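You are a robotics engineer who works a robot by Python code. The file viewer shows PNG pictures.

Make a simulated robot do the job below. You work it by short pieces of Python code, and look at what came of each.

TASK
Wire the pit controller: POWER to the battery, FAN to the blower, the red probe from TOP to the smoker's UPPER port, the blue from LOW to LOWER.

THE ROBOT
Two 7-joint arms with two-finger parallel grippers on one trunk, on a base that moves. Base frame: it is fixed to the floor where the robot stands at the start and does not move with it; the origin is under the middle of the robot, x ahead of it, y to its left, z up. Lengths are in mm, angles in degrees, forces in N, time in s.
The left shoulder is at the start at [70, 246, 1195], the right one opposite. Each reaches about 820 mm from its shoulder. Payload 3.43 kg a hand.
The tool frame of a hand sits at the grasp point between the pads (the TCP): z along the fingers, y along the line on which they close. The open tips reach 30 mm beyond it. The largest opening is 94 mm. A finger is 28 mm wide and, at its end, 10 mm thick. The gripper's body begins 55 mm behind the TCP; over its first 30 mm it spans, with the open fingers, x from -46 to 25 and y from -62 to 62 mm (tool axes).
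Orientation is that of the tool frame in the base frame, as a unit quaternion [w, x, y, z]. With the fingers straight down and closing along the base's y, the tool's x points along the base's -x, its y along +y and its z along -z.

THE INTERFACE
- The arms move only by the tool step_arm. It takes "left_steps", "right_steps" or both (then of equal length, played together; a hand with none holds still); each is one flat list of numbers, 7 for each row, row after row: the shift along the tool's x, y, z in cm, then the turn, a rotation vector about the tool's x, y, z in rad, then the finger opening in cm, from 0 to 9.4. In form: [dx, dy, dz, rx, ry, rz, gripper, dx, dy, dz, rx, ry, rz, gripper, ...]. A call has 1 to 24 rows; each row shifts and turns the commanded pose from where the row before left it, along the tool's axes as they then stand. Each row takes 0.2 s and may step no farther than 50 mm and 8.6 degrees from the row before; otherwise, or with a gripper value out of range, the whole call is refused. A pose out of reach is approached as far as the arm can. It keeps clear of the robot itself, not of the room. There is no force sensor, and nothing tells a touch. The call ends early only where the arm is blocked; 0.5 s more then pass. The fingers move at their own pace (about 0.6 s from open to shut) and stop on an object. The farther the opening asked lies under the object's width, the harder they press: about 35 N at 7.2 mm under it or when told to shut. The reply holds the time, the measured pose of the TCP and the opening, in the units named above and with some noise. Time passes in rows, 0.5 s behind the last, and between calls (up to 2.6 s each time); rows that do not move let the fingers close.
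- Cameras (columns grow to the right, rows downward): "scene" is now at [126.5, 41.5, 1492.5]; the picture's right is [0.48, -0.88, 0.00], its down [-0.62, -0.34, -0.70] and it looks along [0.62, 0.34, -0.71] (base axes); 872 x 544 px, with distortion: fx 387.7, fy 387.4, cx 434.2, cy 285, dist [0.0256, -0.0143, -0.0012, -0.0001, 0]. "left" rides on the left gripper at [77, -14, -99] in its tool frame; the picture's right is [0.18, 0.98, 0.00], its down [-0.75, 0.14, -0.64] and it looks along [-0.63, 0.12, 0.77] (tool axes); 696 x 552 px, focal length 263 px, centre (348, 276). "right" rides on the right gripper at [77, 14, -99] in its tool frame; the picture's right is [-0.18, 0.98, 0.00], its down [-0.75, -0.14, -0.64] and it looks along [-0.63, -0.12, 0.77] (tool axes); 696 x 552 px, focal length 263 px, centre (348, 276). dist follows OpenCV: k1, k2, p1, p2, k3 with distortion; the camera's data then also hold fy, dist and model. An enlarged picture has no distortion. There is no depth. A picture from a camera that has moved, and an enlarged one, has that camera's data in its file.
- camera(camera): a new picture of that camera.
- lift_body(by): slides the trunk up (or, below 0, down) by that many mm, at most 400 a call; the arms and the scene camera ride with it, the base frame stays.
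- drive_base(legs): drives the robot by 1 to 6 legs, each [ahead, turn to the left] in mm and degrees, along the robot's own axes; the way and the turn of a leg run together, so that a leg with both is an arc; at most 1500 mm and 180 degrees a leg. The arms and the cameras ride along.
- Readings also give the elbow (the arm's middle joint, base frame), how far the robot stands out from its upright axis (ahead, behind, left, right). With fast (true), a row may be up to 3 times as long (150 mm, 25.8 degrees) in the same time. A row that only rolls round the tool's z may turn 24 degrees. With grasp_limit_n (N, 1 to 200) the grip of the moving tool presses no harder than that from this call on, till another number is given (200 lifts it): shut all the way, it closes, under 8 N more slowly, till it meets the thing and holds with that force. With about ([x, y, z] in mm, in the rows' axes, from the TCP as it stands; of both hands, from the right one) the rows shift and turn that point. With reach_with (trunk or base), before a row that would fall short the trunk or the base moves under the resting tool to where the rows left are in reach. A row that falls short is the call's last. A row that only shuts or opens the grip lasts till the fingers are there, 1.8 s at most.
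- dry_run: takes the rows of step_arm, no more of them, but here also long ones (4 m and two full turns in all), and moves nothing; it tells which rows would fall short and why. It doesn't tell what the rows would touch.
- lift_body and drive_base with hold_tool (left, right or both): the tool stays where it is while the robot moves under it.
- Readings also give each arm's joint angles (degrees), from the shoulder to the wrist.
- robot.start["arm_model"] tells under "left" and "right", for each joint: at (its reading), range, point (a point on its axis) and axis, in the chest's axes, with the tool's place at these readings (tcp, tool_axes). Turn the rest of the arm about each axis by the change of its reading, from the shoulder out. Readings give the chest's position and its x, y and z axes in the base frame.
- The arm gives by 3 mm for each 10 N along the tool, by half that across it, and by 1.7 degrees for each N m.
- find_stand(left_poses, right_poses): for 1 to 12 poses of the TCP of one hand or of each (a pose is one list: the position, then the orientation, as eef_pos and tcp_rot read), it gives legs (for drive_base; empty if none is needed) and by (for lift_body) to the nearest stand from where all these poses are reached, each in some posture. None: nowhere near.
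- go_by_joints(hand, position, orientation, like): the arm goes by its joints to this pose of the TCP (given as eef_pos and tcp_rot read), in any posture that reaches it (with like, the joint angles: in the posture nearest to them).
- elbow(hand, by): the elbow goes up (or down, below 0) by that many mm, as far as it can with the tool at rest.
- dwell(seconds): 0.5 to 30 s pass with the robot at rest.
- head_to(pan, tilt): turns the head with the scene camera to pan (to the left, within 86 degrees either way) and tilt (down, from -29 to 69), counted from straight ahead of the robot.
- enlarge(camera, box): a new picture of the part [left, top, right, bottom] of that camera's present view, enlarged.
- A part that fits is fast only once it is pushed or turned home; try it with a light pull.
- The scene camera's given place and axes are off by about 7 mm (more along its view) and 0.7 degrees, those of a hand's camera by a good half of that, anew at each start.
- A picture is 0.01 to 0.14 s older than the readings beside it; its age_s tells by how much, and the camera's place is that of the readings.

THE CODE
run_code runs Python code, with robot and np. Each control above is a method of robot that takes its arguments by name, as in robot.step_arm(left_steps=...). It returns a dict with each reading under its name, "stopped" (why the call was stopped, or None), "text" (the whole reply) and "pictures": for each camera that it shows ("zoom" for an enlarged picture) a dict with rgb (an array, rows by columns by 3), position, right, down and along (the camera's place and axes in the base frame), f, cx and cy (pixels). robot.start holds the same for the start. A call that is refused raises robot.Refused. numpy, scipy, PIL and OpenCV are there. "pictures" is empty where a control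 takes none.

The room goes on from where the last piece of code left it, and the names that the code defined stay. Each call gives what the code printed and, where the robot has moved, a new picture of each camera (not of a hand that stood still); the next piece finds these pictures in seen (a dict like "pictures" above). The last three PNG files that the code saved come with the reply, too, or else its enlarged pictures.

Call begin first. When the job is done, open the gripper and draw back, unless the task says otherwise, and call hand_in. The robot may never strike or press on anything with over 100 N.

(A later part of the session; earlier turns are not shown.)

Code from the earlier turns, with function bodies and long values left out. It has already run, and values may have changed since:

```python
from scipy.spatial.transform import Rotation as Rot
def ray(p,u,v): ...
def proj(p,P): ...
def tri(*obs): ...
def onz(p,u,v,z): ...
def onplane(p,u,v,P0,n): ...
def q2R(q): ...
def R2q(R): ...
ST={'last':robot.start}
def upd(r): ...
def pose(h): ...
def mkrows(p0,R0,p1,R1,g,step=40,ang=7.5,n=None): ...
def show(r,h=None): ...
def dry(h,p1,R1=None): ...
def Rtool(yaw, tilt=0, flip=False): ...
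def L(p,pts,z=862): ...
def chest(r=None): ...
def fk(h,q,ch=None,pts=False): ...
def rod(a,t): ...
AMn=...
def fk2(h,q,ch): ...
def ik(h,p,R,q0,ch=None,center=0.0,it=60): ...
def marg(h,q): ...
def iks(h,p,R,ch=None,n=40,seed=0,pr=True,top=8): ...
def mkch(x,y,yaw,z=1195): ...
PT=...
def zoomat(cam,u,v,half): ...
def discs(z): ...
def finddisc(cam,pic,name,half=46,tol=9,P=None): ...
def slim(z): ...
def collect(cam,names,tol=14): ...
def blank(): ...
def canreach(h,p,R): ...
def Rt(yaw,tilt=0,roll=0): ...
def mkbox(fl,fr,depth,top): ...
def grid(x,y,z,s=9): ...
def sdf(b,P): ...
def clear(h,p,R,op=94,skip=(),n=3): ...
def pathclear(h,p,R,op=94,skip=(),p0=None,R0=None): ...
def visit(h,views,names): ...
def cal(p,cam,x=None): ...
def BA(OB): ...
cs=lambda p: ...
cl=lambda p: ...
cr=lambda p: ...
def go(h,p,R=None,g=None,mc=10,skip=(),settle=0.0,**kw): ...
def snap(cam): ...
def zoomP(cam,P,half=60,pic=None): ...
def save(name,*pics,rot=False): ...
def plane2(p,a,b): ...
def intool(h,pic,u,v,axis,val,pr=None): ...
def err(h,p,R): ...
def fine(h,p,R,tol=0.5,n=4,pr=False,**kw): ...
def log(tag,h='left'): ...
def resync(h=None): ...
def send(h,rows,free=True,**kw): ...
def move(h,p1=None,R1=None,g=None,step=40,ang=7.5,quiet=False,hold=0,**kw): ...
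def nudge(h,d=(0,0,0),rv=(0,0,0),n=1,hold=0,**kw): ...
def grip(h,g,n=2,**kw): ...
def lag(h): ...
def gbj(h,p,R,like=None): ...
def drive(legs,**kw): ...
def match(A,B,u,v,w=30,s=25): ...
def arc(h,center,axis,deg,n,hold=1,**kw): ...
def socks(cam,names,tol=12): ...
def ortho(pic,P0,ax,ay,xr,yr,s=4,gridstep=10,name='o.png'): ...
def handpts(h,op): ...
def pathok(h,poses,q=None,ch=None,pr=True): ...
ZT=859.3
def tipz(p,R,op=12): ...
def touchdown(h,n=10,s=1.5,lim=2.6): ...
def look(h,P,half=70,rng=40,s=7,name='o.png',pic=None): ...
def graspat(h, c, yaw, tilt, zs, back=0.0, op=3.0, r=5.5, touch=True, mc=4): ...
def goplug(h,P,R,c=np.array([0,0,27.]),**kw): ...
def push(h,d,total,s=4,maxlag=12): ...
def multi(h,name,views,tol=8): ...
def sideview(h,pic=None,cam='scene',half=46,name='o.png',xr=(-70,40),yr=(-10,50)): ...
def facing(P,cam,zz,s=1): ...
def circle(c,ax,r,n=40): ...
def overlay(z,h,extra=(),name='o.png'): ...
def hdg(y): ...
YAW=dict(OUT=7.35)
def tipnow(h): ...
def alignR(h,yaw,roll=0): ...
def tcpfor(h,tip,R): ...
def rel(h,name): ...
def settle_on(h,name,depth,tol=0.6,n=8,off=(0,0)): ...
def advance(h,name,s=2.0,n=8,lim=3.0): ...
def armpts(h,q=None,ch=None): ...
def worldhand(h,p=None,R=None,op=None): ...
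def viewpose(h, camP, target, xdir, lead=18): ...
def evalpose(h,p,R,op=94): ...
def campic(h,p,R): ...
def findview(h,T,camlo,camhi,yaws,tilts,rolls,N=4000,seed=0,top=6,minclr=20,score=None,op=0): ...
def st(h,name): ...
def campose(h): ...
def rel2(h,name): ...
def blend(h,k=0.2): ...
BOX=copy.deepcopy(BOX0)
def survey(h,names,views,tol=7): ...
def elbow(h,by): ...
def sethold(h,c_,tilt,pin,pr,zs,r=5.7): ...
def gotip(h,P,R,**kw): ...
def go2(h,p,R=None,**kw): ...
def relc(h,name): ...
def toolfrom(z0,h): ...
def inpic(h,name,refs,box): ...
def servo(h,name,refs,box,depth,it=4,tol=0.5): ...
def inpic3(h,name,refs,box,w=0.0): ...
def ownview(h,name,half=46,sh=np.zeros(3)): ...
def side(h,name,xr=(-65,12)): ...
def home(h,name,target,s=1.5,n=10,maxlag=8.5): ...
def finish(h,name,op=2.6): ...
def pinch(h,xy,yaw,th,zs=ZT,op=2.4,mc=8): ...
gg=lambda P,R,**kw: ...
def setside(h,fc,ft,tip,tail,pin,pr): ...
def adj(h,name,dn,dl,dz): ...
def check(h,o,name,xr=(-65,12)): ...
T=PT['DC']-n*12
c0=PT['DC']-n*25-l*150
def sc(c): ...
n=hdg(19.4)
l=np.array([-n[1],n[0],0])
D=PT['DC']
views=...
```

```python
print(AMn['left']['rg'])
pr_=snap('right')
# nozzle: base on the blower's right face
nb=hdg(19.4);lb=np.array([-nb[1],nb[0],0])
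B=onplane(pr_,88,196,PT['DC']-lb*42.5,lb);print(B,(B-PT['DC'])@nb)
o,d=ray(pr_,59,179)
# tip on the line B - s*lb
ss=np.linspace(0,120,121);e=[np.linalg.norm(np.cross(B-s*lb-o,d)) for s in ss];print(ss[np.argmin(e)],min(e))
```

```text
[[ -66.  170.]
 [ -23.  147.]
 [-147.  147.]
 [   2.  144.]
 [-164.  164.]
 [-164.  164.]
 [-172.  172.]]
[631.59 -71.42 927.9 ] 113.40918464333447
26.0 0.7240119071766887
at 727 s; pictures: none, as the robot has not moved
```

```python
BOX['nozzle']=dict(c=B-lb*22,R=np.column_stack([nb,lb,[0,0,1]]),h=np.array([17,22,17.]))
print(chest(), ST['last']['robot x, y, heading'])
def chat(x,y,hd,dz=0):
    c,R=chest();bx,by,bh=ST['last']['robot x, y, heading']
    Q=Rot.from_euler('z',hd-bh,degrees=True).as_matrix()
    return Q@(c-[bx,by,0])+[x,y,dz],Q@R
ins=(D-n*25+[0,0,30],Rt(19.4,17))
for hd in (0,-5,-10,-15):
    ch=chat(25.7,54.2,hd)
    q=np.array(ST['last']['left_joint angles'])
    print('hd',hd)
    pathok('left',[(np.array([670,225,1030.]),Rt(-60,17)),(np.array([500,60,1050.]),Rt(10,17)),(ins[0]-n*20,ins[1]),ins],q=q,ch=ch)
    pathok('right',[(np.array([428,-173,940.]),Rt(161,59,-28))],ch=ch)
```

```text
(array([  23.4,   53.9, 1196.1]), array([[ 0.99, -0.11, -0.  ],
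       [ 0.11,  0.99, -0.  ],
       [ 0.  ,  0.  ,  1.  ]])) [25.6, 54.2, 6.3]
hd 0
[ 670.  225. 1030.] [97.0, 33.0, 81.0, 68.0, -50.0, -85.0, -3.0] 56
[ 500.   60. 1050.] [124.0, 15.0, 63.0, 104.0, -56.0, -80.0, 115.0] 38
[468.05 -83.95 930.9 ] [109.0, -18.0, 58.0, 78.0, -58.0, -76.0, 132.0] 5
[486.92 -77.3  930.9 ] [108.0, -17.0, 58.0, 76.0, -58.0, -76.0, 129.0] 6
[ 428. -173.  940.] [76.0, 53.0, 82.0, 83.0, 4.0, -126.0, -107.0] 38
hd -5
[ 670.  225. 1030.] [100.0, 43.0, 78.0, 76.0, -51.0, -84.0, -0.0] 66
[ 500.   60. 1050.] [125.0, 21.0, 61.0, 109.0, -57.0, -81.0, 119.0] 35
[468.05 -83.95 930.9 ] [109.0, -11.0, 58.0, 84.0, -60.0, -77.0, 137.0] 12
[486.92 -77.3  930.9 ] [108.0, -10.0, 58.0, 82.0, -60.0, -77.0, 134.0] 13
[ 428. -173.  940.] [76.0, 44.0, 83.0, 76.0, 6.0, -130.0, -104.0] 34
hd -10
[ 670.  225. 1030.] [103.0, 52.0, 74.0, 83.0, -51.0, -83.0, 1.0] 61
[ 500.   60. 1050.] [126.0, 29.0, 60.0, 114.0, -59.0, -84.0, 123.0] 30
[468.05 -83.95 930.9 ] [109.0, -5.0, 58.0, 90.0, -62.0, -78.0, 141.0] 18
[486.92 -77.3  930.9 ] [109.0, -3.0, 58.0, 88.0, -63.0, -78.0, 138.0] 20
[ 428. -173.  940.] [76.0, 35.0, 83.0, 69.0, 8.0, -135.0, -102.0] 29
hd -15
[ 670.  225. 1030.] [107.0, 62.0, 70.0, 89.0, -52.0, -82.0, 3.0] 55
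[ 500.   60. 1050.] [126.0, 36.0, 59.0, 119.0, -60.0, -87.0, 127.0] 25
[468.05 -83.95 930.9 ] [109.0, 2.0, 58.0, 95.0, -65.0, -80.0, 146.0] 25
[486.92 -77.3  930.9 ] [108.0, 4.0, 58.0, 93.0, -65.0, -80.0, 143.0] 27
[ 428. -173.  940.] [77.0, 25.0, 83.0, 60.0, 12.0, -141.0, -100.0] 23
at 727 s; pictures: none, as the robot has not moved
```

```python
drive([[0,-16.3]])
views=[(D-n*45+l*0+[0,0,130],Rt(19.4,17)),(D-n*50+l*50+[0,0,50],Rt(15,25)),(D-n*50+l*45+[0,0,20],Rt(19.4,17)),(D-n*50-l*45+[0,0,25],Rt(19.4,17)),(D-n*50-l*40+[0,0,70],Rt(19.4,35)),(D-n*45+[0,0,65],Rt(19.4,17))]
print(pathok('left',views))
grip('left',6.0)
O=survey('left',['DC'],views)
```

```text
base [22.2, 55.2, -9.8] None
left [ 462.3   35.7 1087.9] z [0.199, -0.055, -0.978] y [0.28, 0.96, 0.003] open 25.6 J [128.0, 31.0, 66.0, 116.0, -49.0, -84.0, 96.0] elb [366.0, 369.0, 1349.0]
right [ 347.8 -355.7 1058.8] z [-0.133, 0.555, -0.821] y [-0.973, -0.233, 0.001] open 0.0 J [95.0, 88.0, 88.0, 108.0, -16.0, -115.0, -53.0] elb [41.0, -493.0, 1199.0]
[ 468.05  -83.95 1030.9 ] [125.0, -4.0, 59.0, 92.0, -45.0, -80.0, 135.0] 19
[446.73 -38.45 950.9 ] [125.0, -6.0, 51.0, 107.0, -66.0, -68.0, 147.0] 17
[448.39 -43.16 920.9 ] [118.0, -4.0, 50.0, 101.0, -63.0, -66.0, 143.0] 19
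[ 478.29 -128.05  925.9 ] [110.0, -15.0, 53.0, 77.0, -54.0, -74.0, 135.0] 8
[ 476.63 -123.34  970.9 ] [121.0, -22.0, 52.0, 83.0, -58.0, -81.0, 149.0] 1
[468.05 -83.95 965.9 ] [118.0, -6.0, 56.0, 91.0, -54.0, -75.0, 138.0] 17
True
opening 59.8
left [ 469.6  -87.4 1032. ] z [0.275, 0.095, -0.957] y [-0.331, 0.944, -0.001] open 59.8 J [125.0, -3.0, 60.0, 92.0, -45.0, -80.0, 135.0] elb [368.0, 201.0, 1349.0]
    [('DC', 3.6)]
left [446.2 -42.1 949.8] z [0.402, 0.104, -0.91] y [-0.257, 0.966, -0.003] open 59.8 J [126.0, -6.0, 50.0, 106.0, -65.0, -67.0, 146.0] elb [364.0, 189.0, 1344.0]
    []
left [446.6 -44.4 920.5] z [0.277, 0.095, -0.956] y [-0.329, 0.944, -0.001] open 59.8 J [119.0, -4.0, 50.0, 101.0, -62.0, -65.0, 142.0] elb [385.0, 198.0, 1320.0]
    []
left [ 478.3 -124.3  923.5] z [0.277, 0.095, -0.956] y [-0.329, 0.944, -0.001] open 59.8 J [111.0, -15.0, 53.0, 78.0, -54.0, -74.0, 134.0] elb [378.0, 142.0, 1273.0]
    []
left [ 477.6 -121.5  970.1] z [0.542, 0.192, -0.818] y [-0.33, 0.944, 0.003] open 59.8 J [118.0, -19.0, 55.0, 83.0, -61.0, -86.0, 151.0] elb [353.0, 127.0, 1302.0]
    [('DC', 2.4)]
left [469.3 -84.9 964.8] z [0.277, 0.091, -0.956] y [-0.33, 0.944, -0.006] open 59.8 J [115.0, -3.0, 59.0, 92.0, -58.0, -79.0, 140.0] elb [392.0, 194.0, 1303.0]
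    [('DC', 2.2)]
DC [518.05 -66.55 896.31] was [510.5 -69.  900.9] [0.33 0.13 0.43]
at 742 s; pictures: scene, right, left, 1073_zoom.png, 1077_zoom.png, 1081_zoom.png
```

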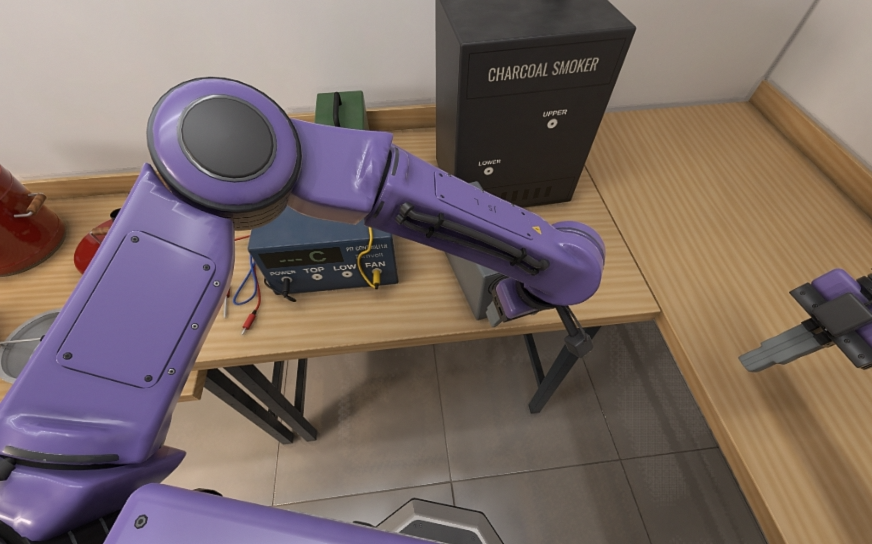

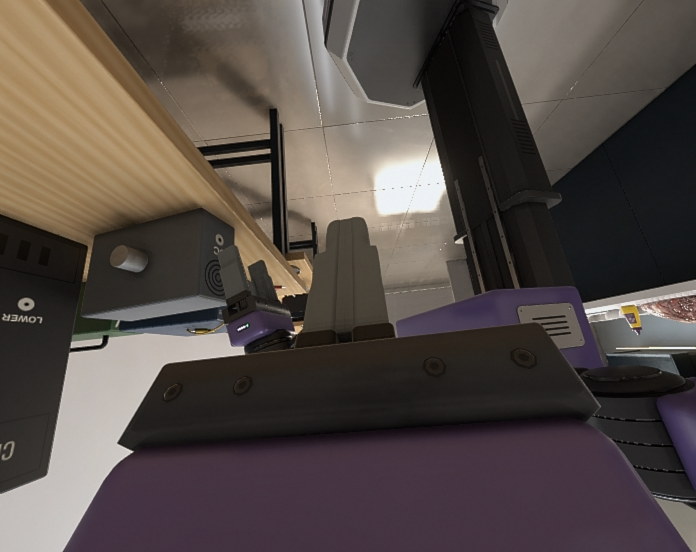

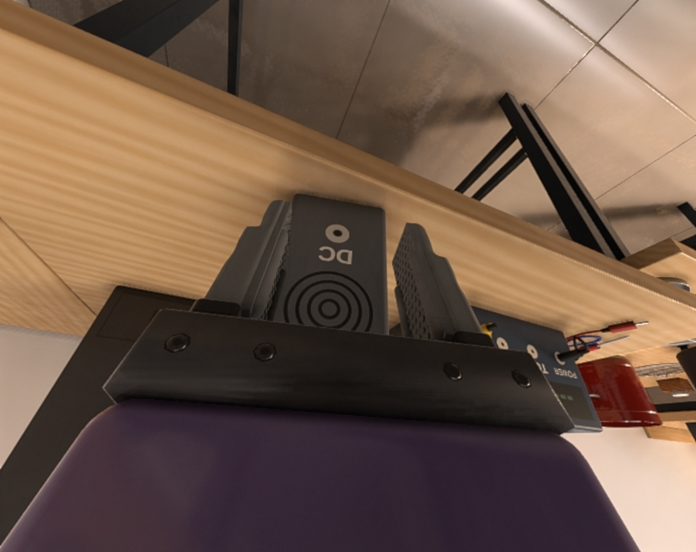

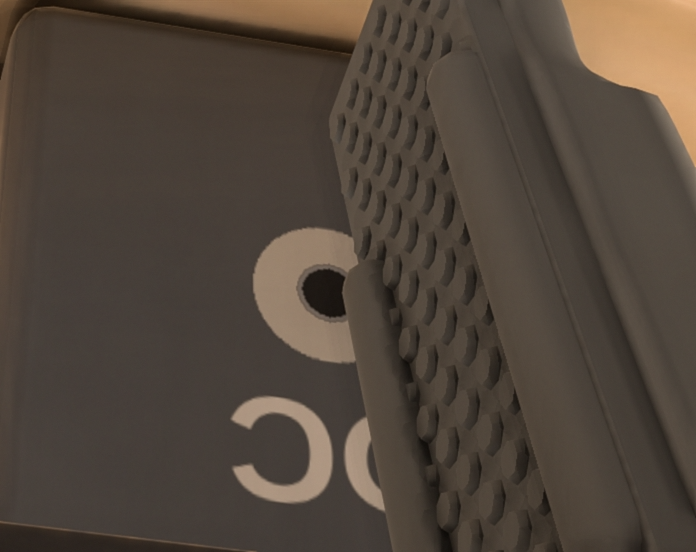

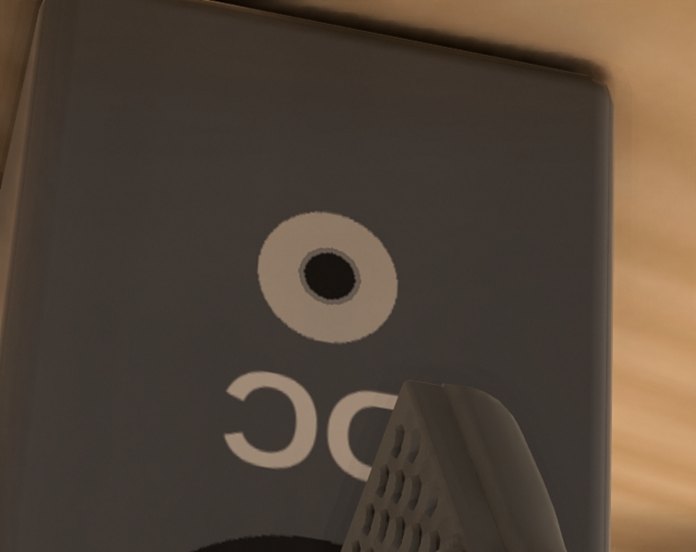

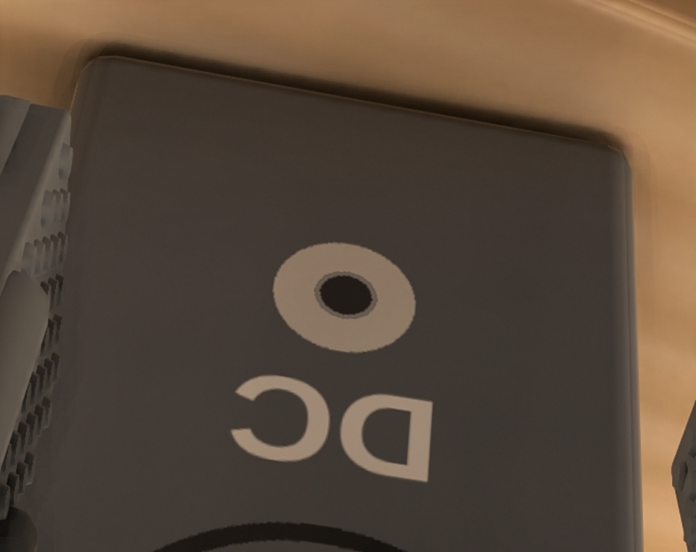

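```python
for ob in O['DC'][1]: print(onz(*ob,900.9))
pic=snap('left');z=zoomP('left',D,60,pic)
im=ortho(z,[0,0,ZT+0.5],np.array([0,-1.,0]),np.array([-1.,0,0]),(10,130),(-560,-470),s=6,name='o.png')
grip('left',9.4)
O2=survey('left',['DC'],[(D-n*45+[0,0,15],Rt(19.4,30)),(D-n*45+l*60+[0,0,35],Rt(-8,30)),(D-n*50-l*25+[0,0,25],Rt(32,30)),(D-n*45+[0,0,45],Rt(19.4,17))],tol=9)
obs=O['DC'][1]+O2['DC'][1]
print(tri(*obs))
for ob in O2['DC'][1]: print(onz(*ob,900.9))
```

```text
[514.84 -68.3  900.9 ]
[511.58 -71.22 900.9 ]
[513.62 -68.12 900.9 ]
opening 93.6
left [467.4 -83.9 915. ] z [0.469, 0.168, -0.867] y [-0.332, 0.943, 0.003] open 93.6 J [113.0, -13.0, 52.0, 91.0, -68.0, -78.0, 153.0] elb [379.0, 151.0, 1287.0]
    [('DC', 2.3)]
left [447.5 -28.4 936. ] z [0.499, -0.067, -0.864] y [0.136, 0.991, 0.002] open 93.6 J [119.0, 4.0, 52.0, 116.0, -91.0, -68.0, 139.0] elb [394.0, 233.0, 1322.0]
    [('DC', 1.2)]
left [ 471.  -108.8  927.8] z [0.42, 0.268, -0.867] y [-0.529, 0.849, 0.007] open 93.6 J [112.0, -20.0, 52.0, 78.0, -55.0, -86.0, 158.0] elb [364.0, 121.0, 1278.0]
    [('DC', 2.5)]
left [469.5 -83.9 946.5] z [0.276, 0.099, -0.956] y [-0.331, 0.944, 0.002] open 93.6 J [113.0, -4.0, 58.0, 91.0, -59.0, -77.0, 140.0] elb [393.0, 188.0, 1292.0]
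    [('DC', 3.1)]
DC [514.75 -69.32 900.21] was [510.5 -69.  900.9] [0.55 0.19 0.69 0.45]
(array([514.92, -68.82, 899.9 ]), array([0.87, 1.24, 1.16, 0.78, 0.42, 0.58, 0.82]))
[512.04 -70.83 900.9 ]
[512.86 -68.74 900.9 ]
[513.87 -69.29 900.9 ]
[514.42 -69.88 900.9 ]
at 752 s; pictures: scene, left, o.png
```

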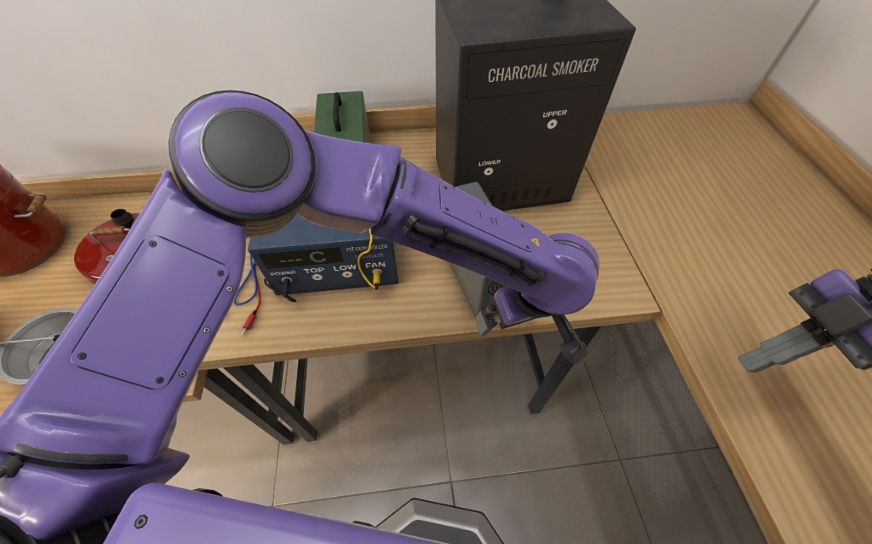

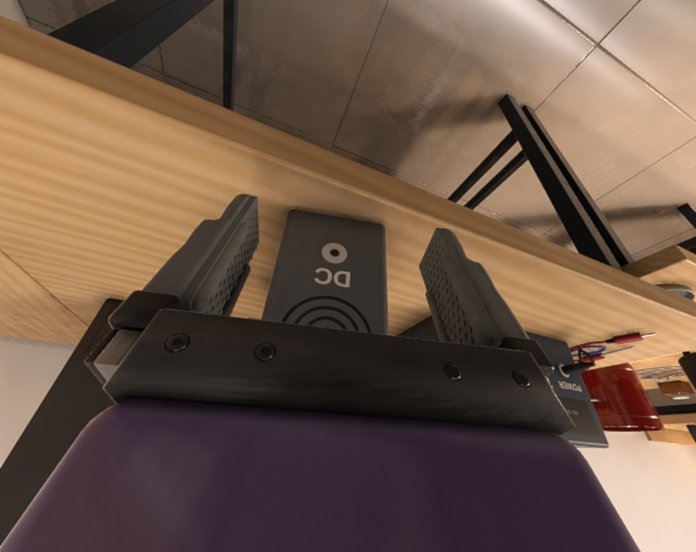

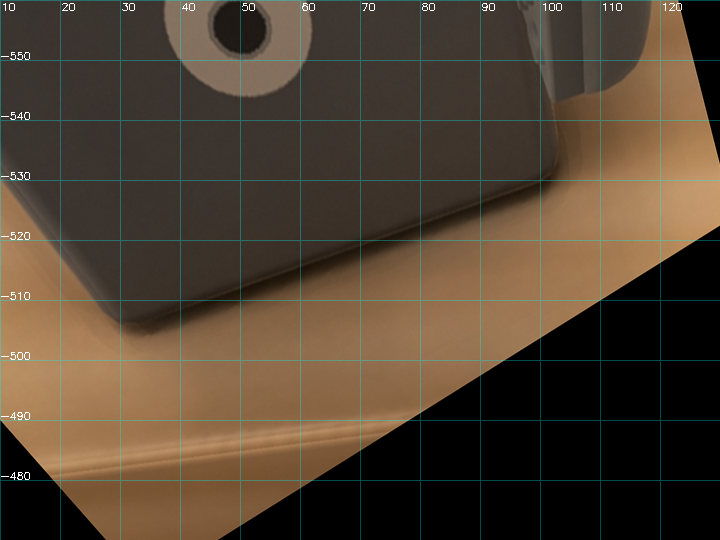

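```python
PT['DC']=np.array([514.2,-69.3,900.6]);D=PT['DC']
BOX['blower']['c']=BOX['blower']['c']+n*2
go('left',D-n*60+[0,0,170],Rt(15,17),g=3.0)
go('left',[655,232,1085],Rt(-55,17),settle=0.8)
pic=snap('left')
im=look('left',[675,220,1006],half=90,rng=60,s=6,pic=pic)
ps=snap('scene');z=zoomP('scene',[650,200,1000],70,ps);save('s.png',z)
```

```text
left [ 458.9  -90.1 1073.8] z [0.28, 0.074, -0.957] y [-0.264, 0.964, -0.003] open 29.8 J [124.0, 0.0, 68.0, 92.0, -45.0, -89.0, 135.0] elb [374.0, 214.0, 1350.0]
left [ 657.7  232.8 1085.9] z [0.169, -0.241, -0.956] y [0.816, 0.578, -0.001] open 29.8 J [107.0, 56.0, 79.0, 87.0, -49.0, -92.0, 12.0] elb [351.0, 470.0, 1245.0]
at 757 s; pictures: scene, left, o.png, s.png
```

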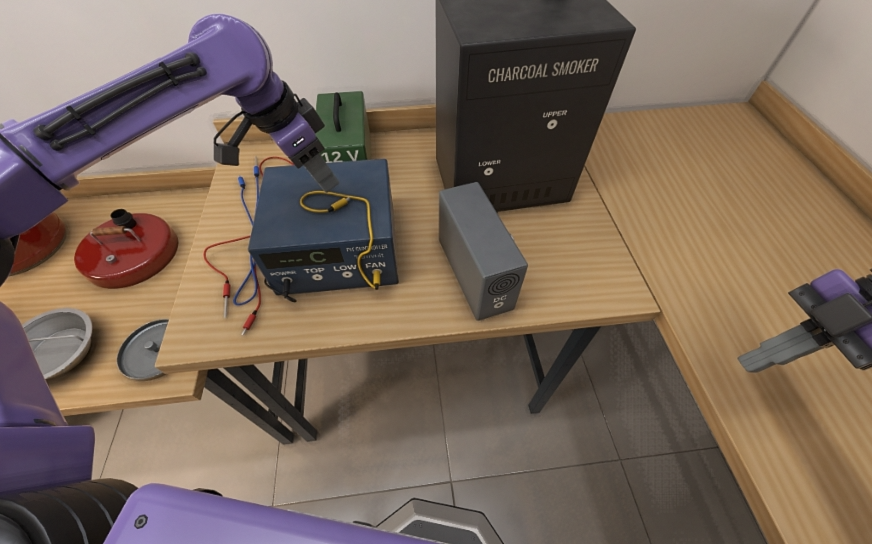

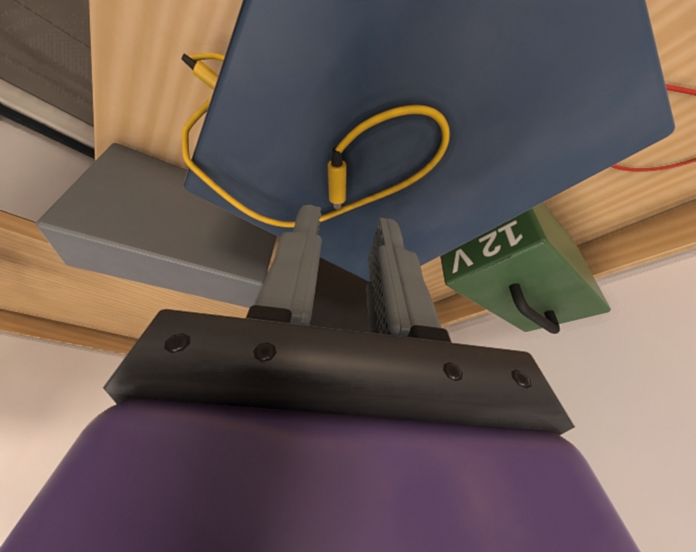

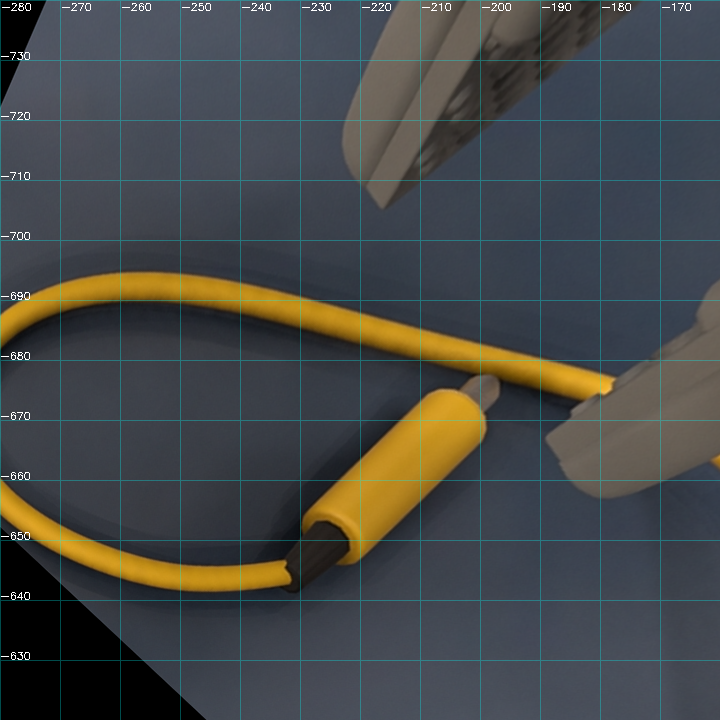

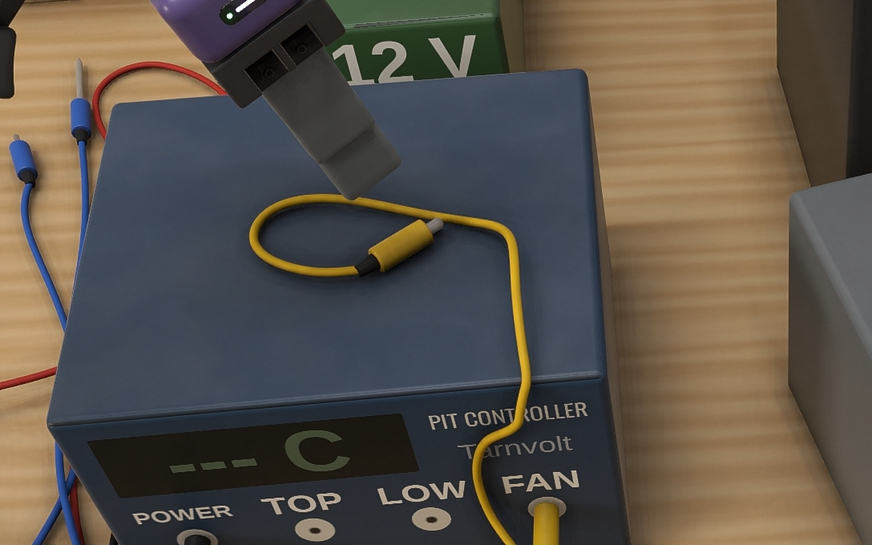

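```python
a=np.array([649.8,224.6]);b=np.array([670.0,204.6]);c=(a+b)/2;yw=np.degrees(np.arctan2(*(b-a)[::-1]));print(c,yw)
print(clear('left',D-hdg(19.4)*15+[0,0,28],Rt(19.4,20),12))
c_,f_=graspat('left',c,yw,20,1000.5,back=3.0,op=2.6,r=5.7)
sethold('left',c_,20,9.4,2.7,1000.5)
nudge('left',(0,0,25),n=4,hold=2)
im,z=sideview('left')
zz=zoomP('left',tipnow('left'),60);save('s.png',zz)
```

```text
[659.9 214.6] -44.71494872241611
[(-7.7, 'finger', 'blower'), (0.5, 'body', 'blower'), (37.6, 'finger', 'table')]
clear [(76.1, 'body', 'ctl'), (88.0, 'cam', 'ctl'), (142.7, 'finger', 'table')]
left [ 652.3  224.9 1063.9] z [0.241, -0.242, -0.94] y [0.706, 0.708, -0.002] open 25.9 J [104.0, 59.0, 79.0, 93.0, -58.0, -84.0, 23.0] elb [345.0, 484.0, 1235.0]
touch [ 648.8  224.2 1034. ] tipz 1001.0 lag [ 1.37 -0.22 -2.46]
opening 10.0
pos [ 648.7  225.8 1031.7] lag [ 1.47 -1.82  2.  ] [ 0.03 -0.07 -0.36] open 10.0
{'tip': array([-27.95,   0.  ,  37.29]), 'ax': array([-0.94,  0.  ,  0.34]), 'pin': 9.4, 'pr': 2.7}
view dir in tool [-0.1   0.68  0.73]
at 764 s; pictures: scene, left, o.png, s.png
```

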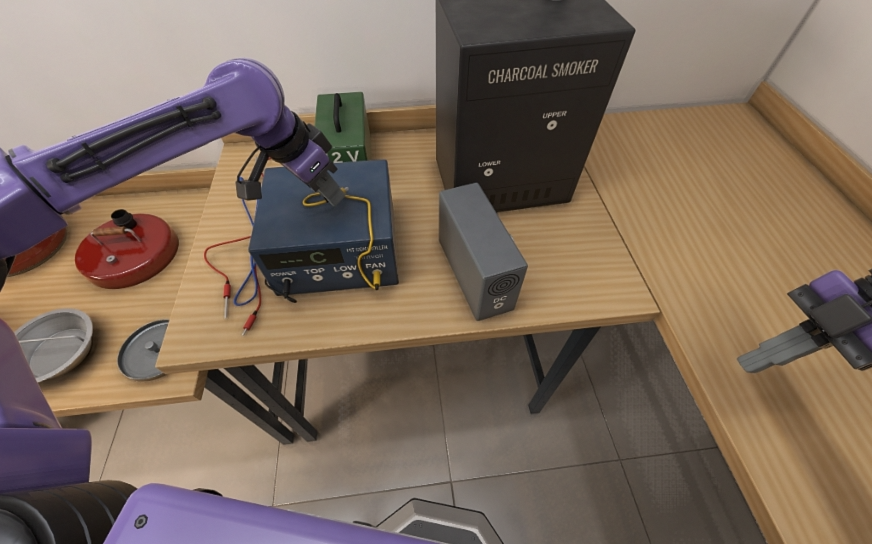

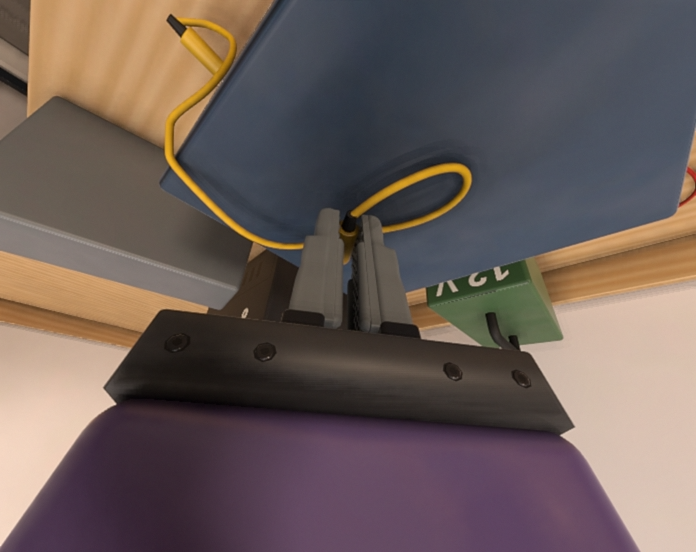

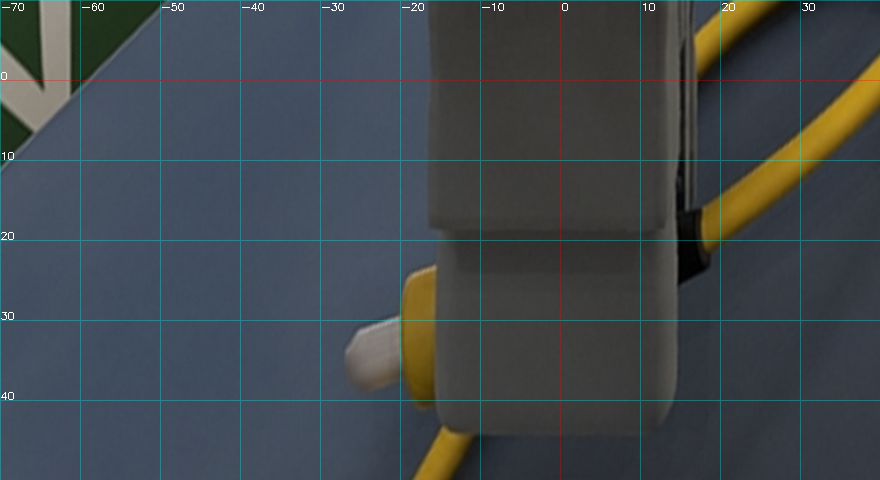

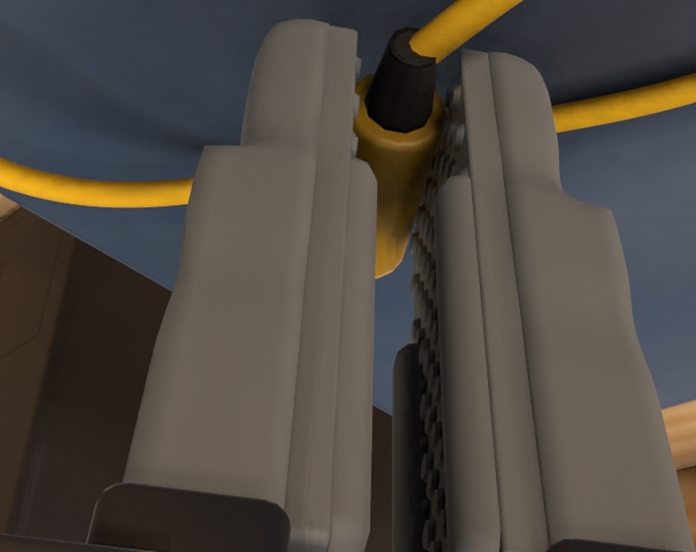

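```python
P=np.array([560,130,1100.])
R=facing(P,snap('scene')['position'],[0.3,-1,-0.7]);print(R)
print(pathok('left',[(P-R@[0,0,27],R)]),pathclear('left',P-R@[0,0,27],R,12))
nudge('left',(0,0,30),n=2)
goplug('left',P,R,settle=1.0,step=25)
im,z=sideview('left')
```

```text
[[-0.69  0.72 -0.08]
 [ 0.26  0.15 -0.95]
 [-0.67 -0.68 -0.29]]
[ 562.08  155.73 1107.9 ] [83.0, 72.0, 92.0, 101.0, -3.0, -66.0, -19.0] 43
True (26.5, 'finger', 'ctl')
left [ 561.   156.9 1109.7] z [-0.073, -0.952, -0.299] y [0.718, 0.158, -0.678] open 10.0 J [87.0, 72.0, 90.0, 101.0, -2.0, -66.0, -19.0] elb [298.0, 521.0, 1186.0]
view dir in tool [-0.01  1.   -0.  ]
at 769 s; pictures: scene, left, o.png
```

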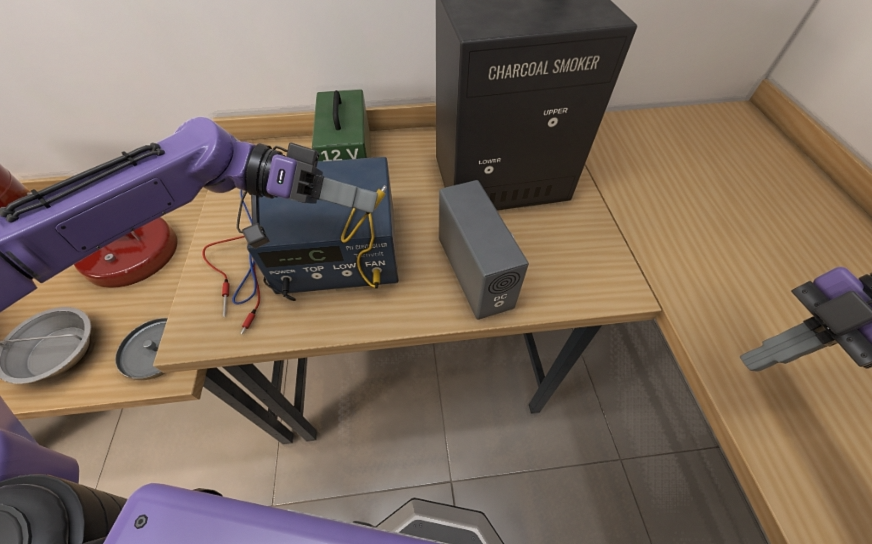

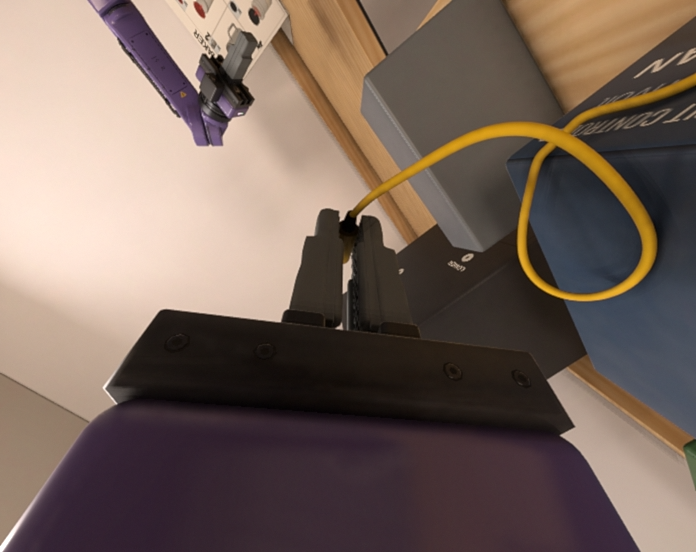

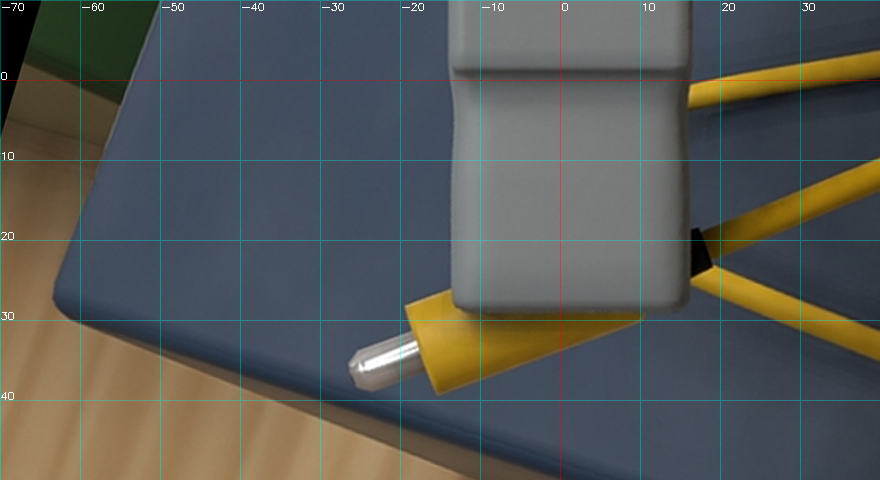

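```python
setside('left',1.2,29.0,(-26.2,37.0),(18.2,21.0),9.4,2.7)
R=alignR('left',YAW['DC']);n=hdg(YAW['DC']);l=np.array([-n[1],n[0],0])
gotip('left',[490,90,1030],Rt(0,20),step=20,settle=0.5)
ps=snap('scene');z=zoomP('scene',[520,100,960],90,ps);save('s.png',z)
```

```text
{'tip': array([-27.4,   0. ,  38. ]), 'ax': array([-0.94,  0.  ,  0.34]), 'pin': 9.4, 'pr': 2.7} 19.81715251961898 47.19491498032388
left [ 450.9   91.8 1056.1] z [0.339, 0.002, -0.941] y [-0.0, 1.0, 0.002] open 10.3 J [123.0, 42.0, 67.0, 130.0, -64.0, -91.0, 123.0] elb [364.0, 415.0, 1312.0]
at 773 s; pictures: scene, left, s.png
```

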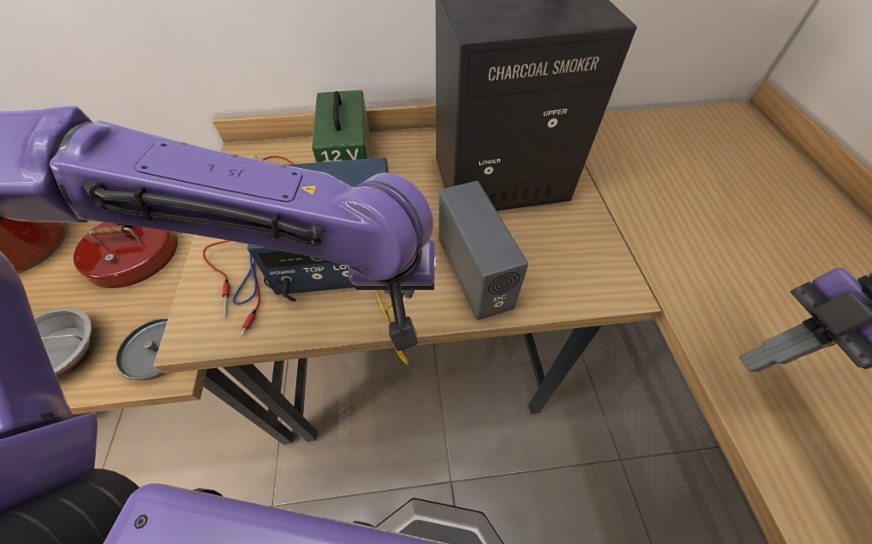

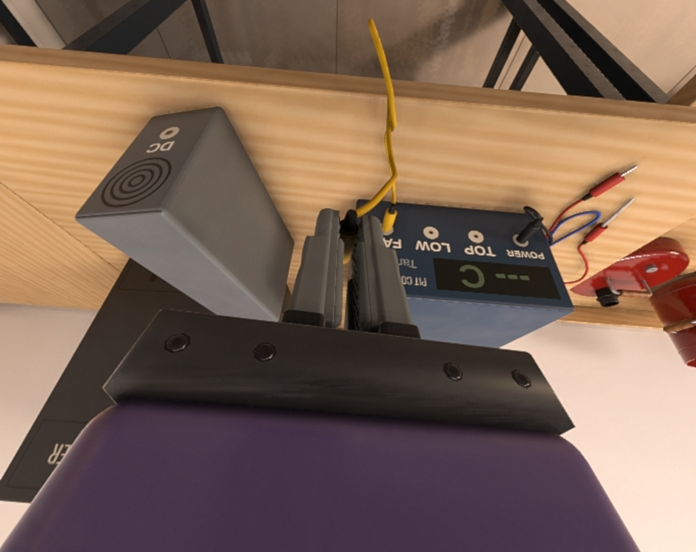

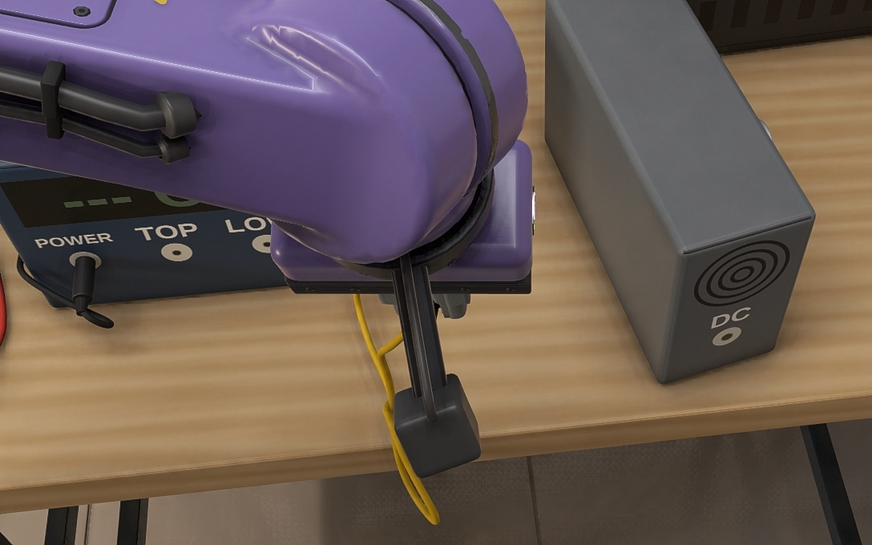

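```python
gotip('left',D-n*45+l*60+[0,0,50],R,step=15,settle=0.5)
gotip('left',D-n*35,R,step=15,settle=0.5)
T=D-n*12
c0=D-n*25-l*150
res=findview('right',T,c0-[50,60,5],c0+[50,50,60],(90,170),(0,60),(-30,30),N=6000,top=8,score=sc,minclr=25)
```

```text
left [414.8 -41.2 976.4] z [0.318, 0.116, -0.941] y [-0.333, 0.943, 0.004] open 10.3 J [116.0, 5.0, 65.0, 109.0, -62.0, -87.0, 155.0] elb [398.0, 236.0, 1305.0]
left [445.5 -96.2 925.7] z [0.323, 0.111, -0.94] y [-0.332, 0.943, -0.002] open 10.3 J [106.0, -5.0, 62.0, 92.0, -67.0, -86.0, 150.0] elb [401.0, 184.0, 1257.0]
220 [ 488. -178.  910.] [135.  56.   6.] clr 25 link 106 (248, 278) cam [ 565. -278.  903.] [76.0, 25.0, 82.0, 51.0, 3.0, -131.0, -69.0]
227 [ 455. -185.  918.] [147.  56.  -9.] clr 27 link 115 (152, 236) cam [ 553. -264.  908.] [77.0, 34.0, 82.0, 65.0, -0.0, -127.0, -87.0]
229 [ 458. -182.  923.] [153.  57. -22.] clr 25 link 110 (148, 175) cam [ 565. -248.  908.] [76.0, 33.0, 82.0, 62.0, 4.0, -129.0, -100.0]
231 [ 466. -193.  914.] [147.  51. -11.] clr 34 link 122 (172, 241) cam [ 564. -272.  914.] [77.0, 35.0, 84.0, 65.0, -6.0, -123.0, -91.0]
237 [ 473. -190.  913.] [142.  51. -11.] clr 35 link 121 (203, 245) cam [ 563. -279.  913.] [76.0, 36.0, 85.0, 65.0, -8.0, -119.0, -91.0]
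240 [ 463. -186.  923.] [142.  59.  -5.] clr 26 link 111 (180, 235) cam [ 553. -272.  906.] [77.0, 32.0, 82.0, 60.0, 6.0, -131.0, -80.0]
245 [ 492. -169.  914.] [136.  57.  14.] clr 26 link 84 (253, 282) cam [ 571. -267.  907.] [77.0, 19.0, 78.0, 43.0, 12.0, -142.0, -59.0]
249 [ 482. -188.  906.] [144.  50. -25.] clr 26 link 107 (218, 221) cam [ 574. -274.  904.] [74.0, 37.0, 87.0, 65.0, -8.0, -112.0, -108.0]
at 783 s; pictures: scene, left
```

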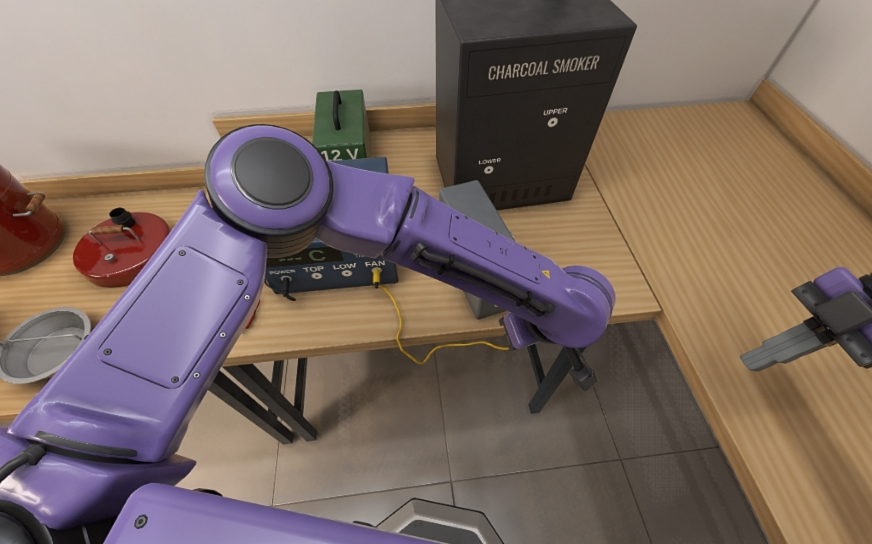

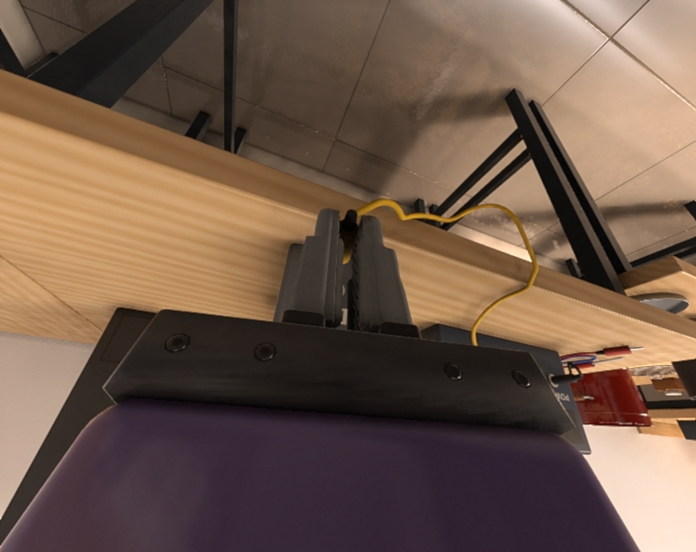

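```python
po,Ro=np.array([455,-185,918.]),Rt(147,56,-9)
go2('right',po+[0,-60,70],Ro,step=30)
go2('right',po,Ro,step=20,settle=0.5)
gotip('left',D-n*12,R,step=8,mc=3,settle=0.8)
check('left','right','DC')
```

```text
right [ 454.7 -245.2  985.1] z [-0.646, 0.527, -0.553] y [-0.538, -0.828, -0.16] open 0.0 J [85.0, 40.0, 81.0, 66.0, 14.0, -142.0, -77.0] elb [256.0, -406.0, 1168.0]
right [ 453.3 -184.8  917.1] z [-0.648, 0.528, -0.549] y [-0.54, -0.827, -0.158] open 0.0 J [76.0, 34.0, 83.0, 65.0, -0.0, -128.0, -86.0] elb [272.0, -378.0, 1126.0]
left [465.9 -87.5 926.5] z [0.325, 0.109, -0.939] y [-0.331, 0.943, -0.005] open 10.3 J [105.0, -3.0, 62.0, 90.0, -67.0, -86.0, 147.0] elb [408.0, 194.0, 1249.0]
cmd [-12.18  -0.26  -0.09] meas [-12.84  -1.28  -0.41] cam [-12.43  -2.14  -0.43]
per mm lateral: back 0.16 up 0.02
at 788 s; pictures: scene, right, left, o.png
```

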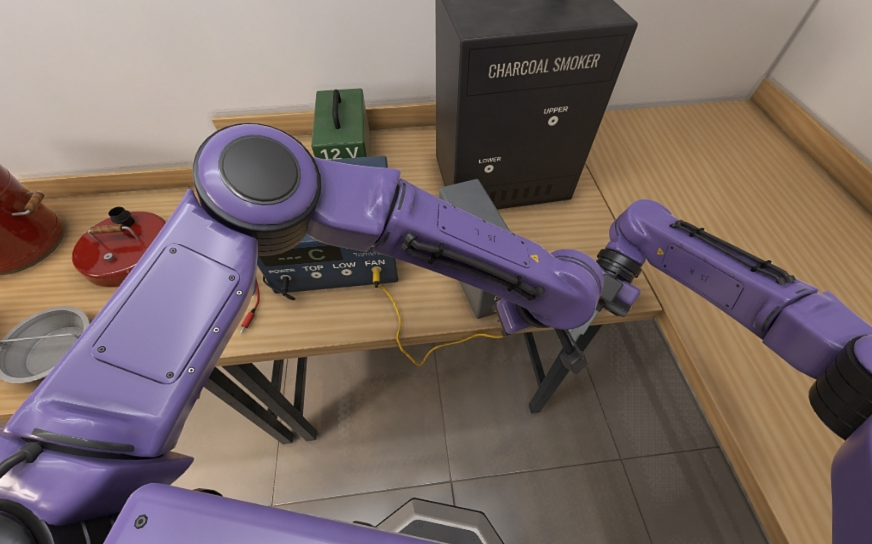

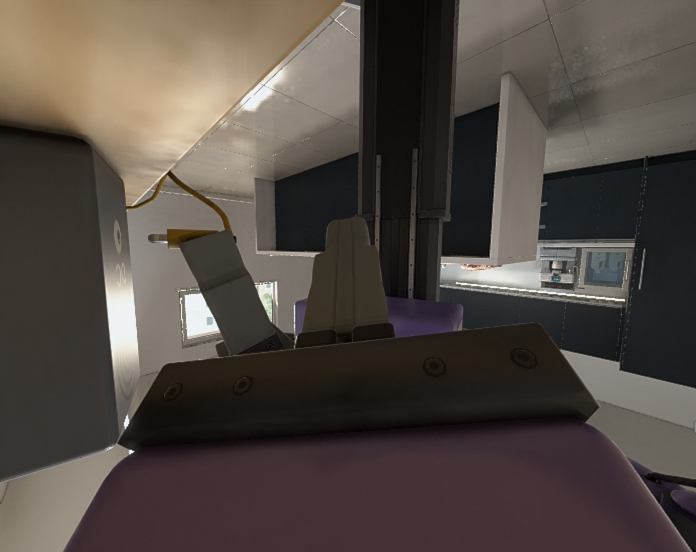

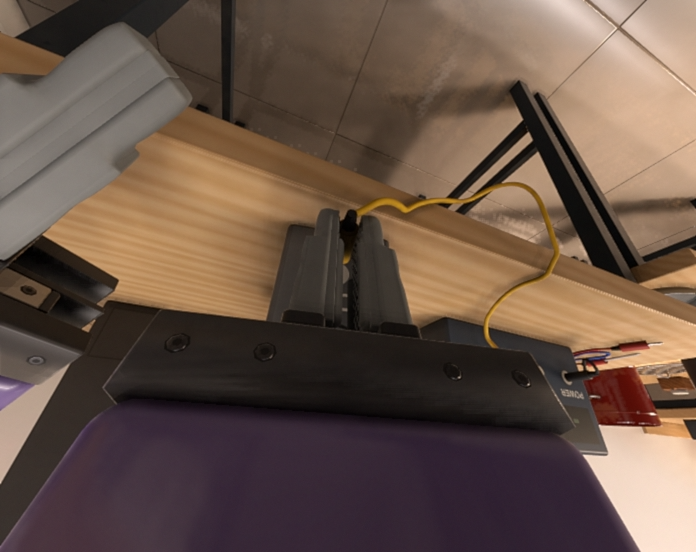

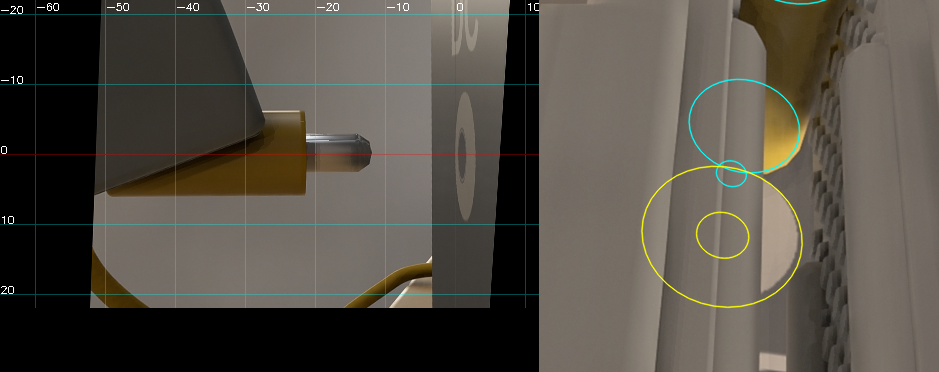

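```python
adj('left','DC',10,0,-0.4)
check('left','right','DC')
```

```text
cmd [-2.18 -0.26 -0.49] meas [-1.19 -0.23 -0.97] cam [-3.55 -1.1  -0.23]
per mm lateral: back 0.16 up 0.02
at 790 s; pictures: scene, left, o.png
```

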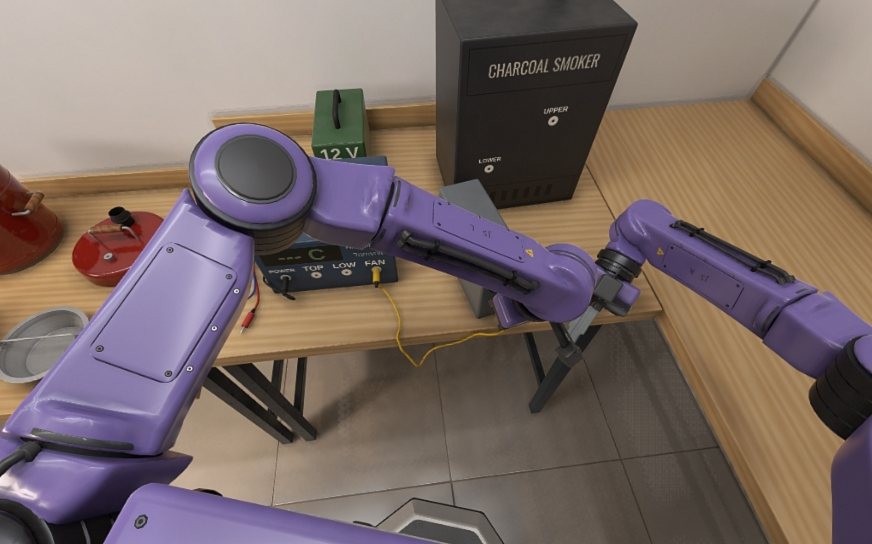

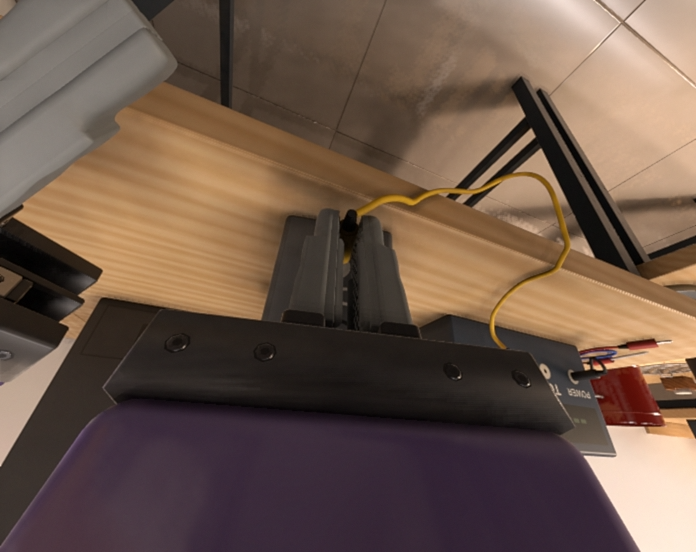

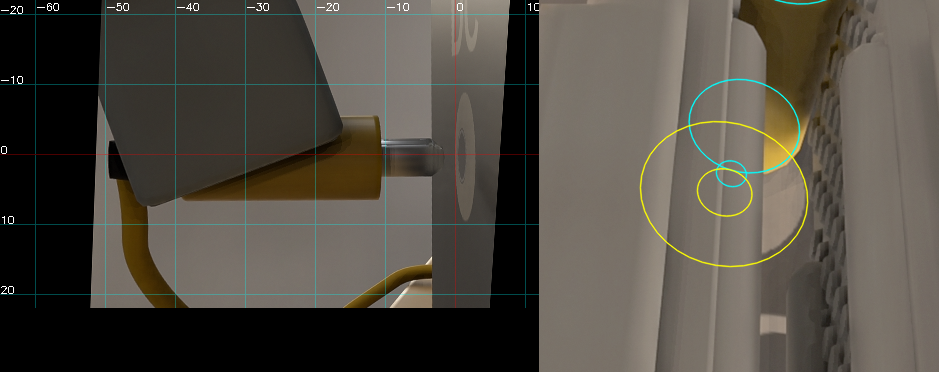

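```python
adj('left','DC',1.5,-0.6,0)
for i in range(3):
    nudge('left',n*2,hold=2,free=False);st('left','DC')
check('left','right','DC')
```

```text
rel [ 1.21 -0.02 -0.47] lag [ 0.15 -0.91  0.05] rot [0.07 0.14 0.02] 10.3
rel [ 3.66 -1.63  0.16] lag [-0.35  0.72 -0.65] rot [0.09 0.03 0.01] 10.1
rel [ 3.35 -0.32 -1.12] lag [ 1.91 -0.65  0.55] rot [ 0.09 -0.09  0.12] 10.1
cmd [ 5.32 -0.86 -0.49] meas [ 3.35 -0.32 -1.12] cam [ 3.13 -1.86 -0.44]
per mm lateral: back 0.15 up 0.03
at 793 s; pictures: scene, left, o.png
```

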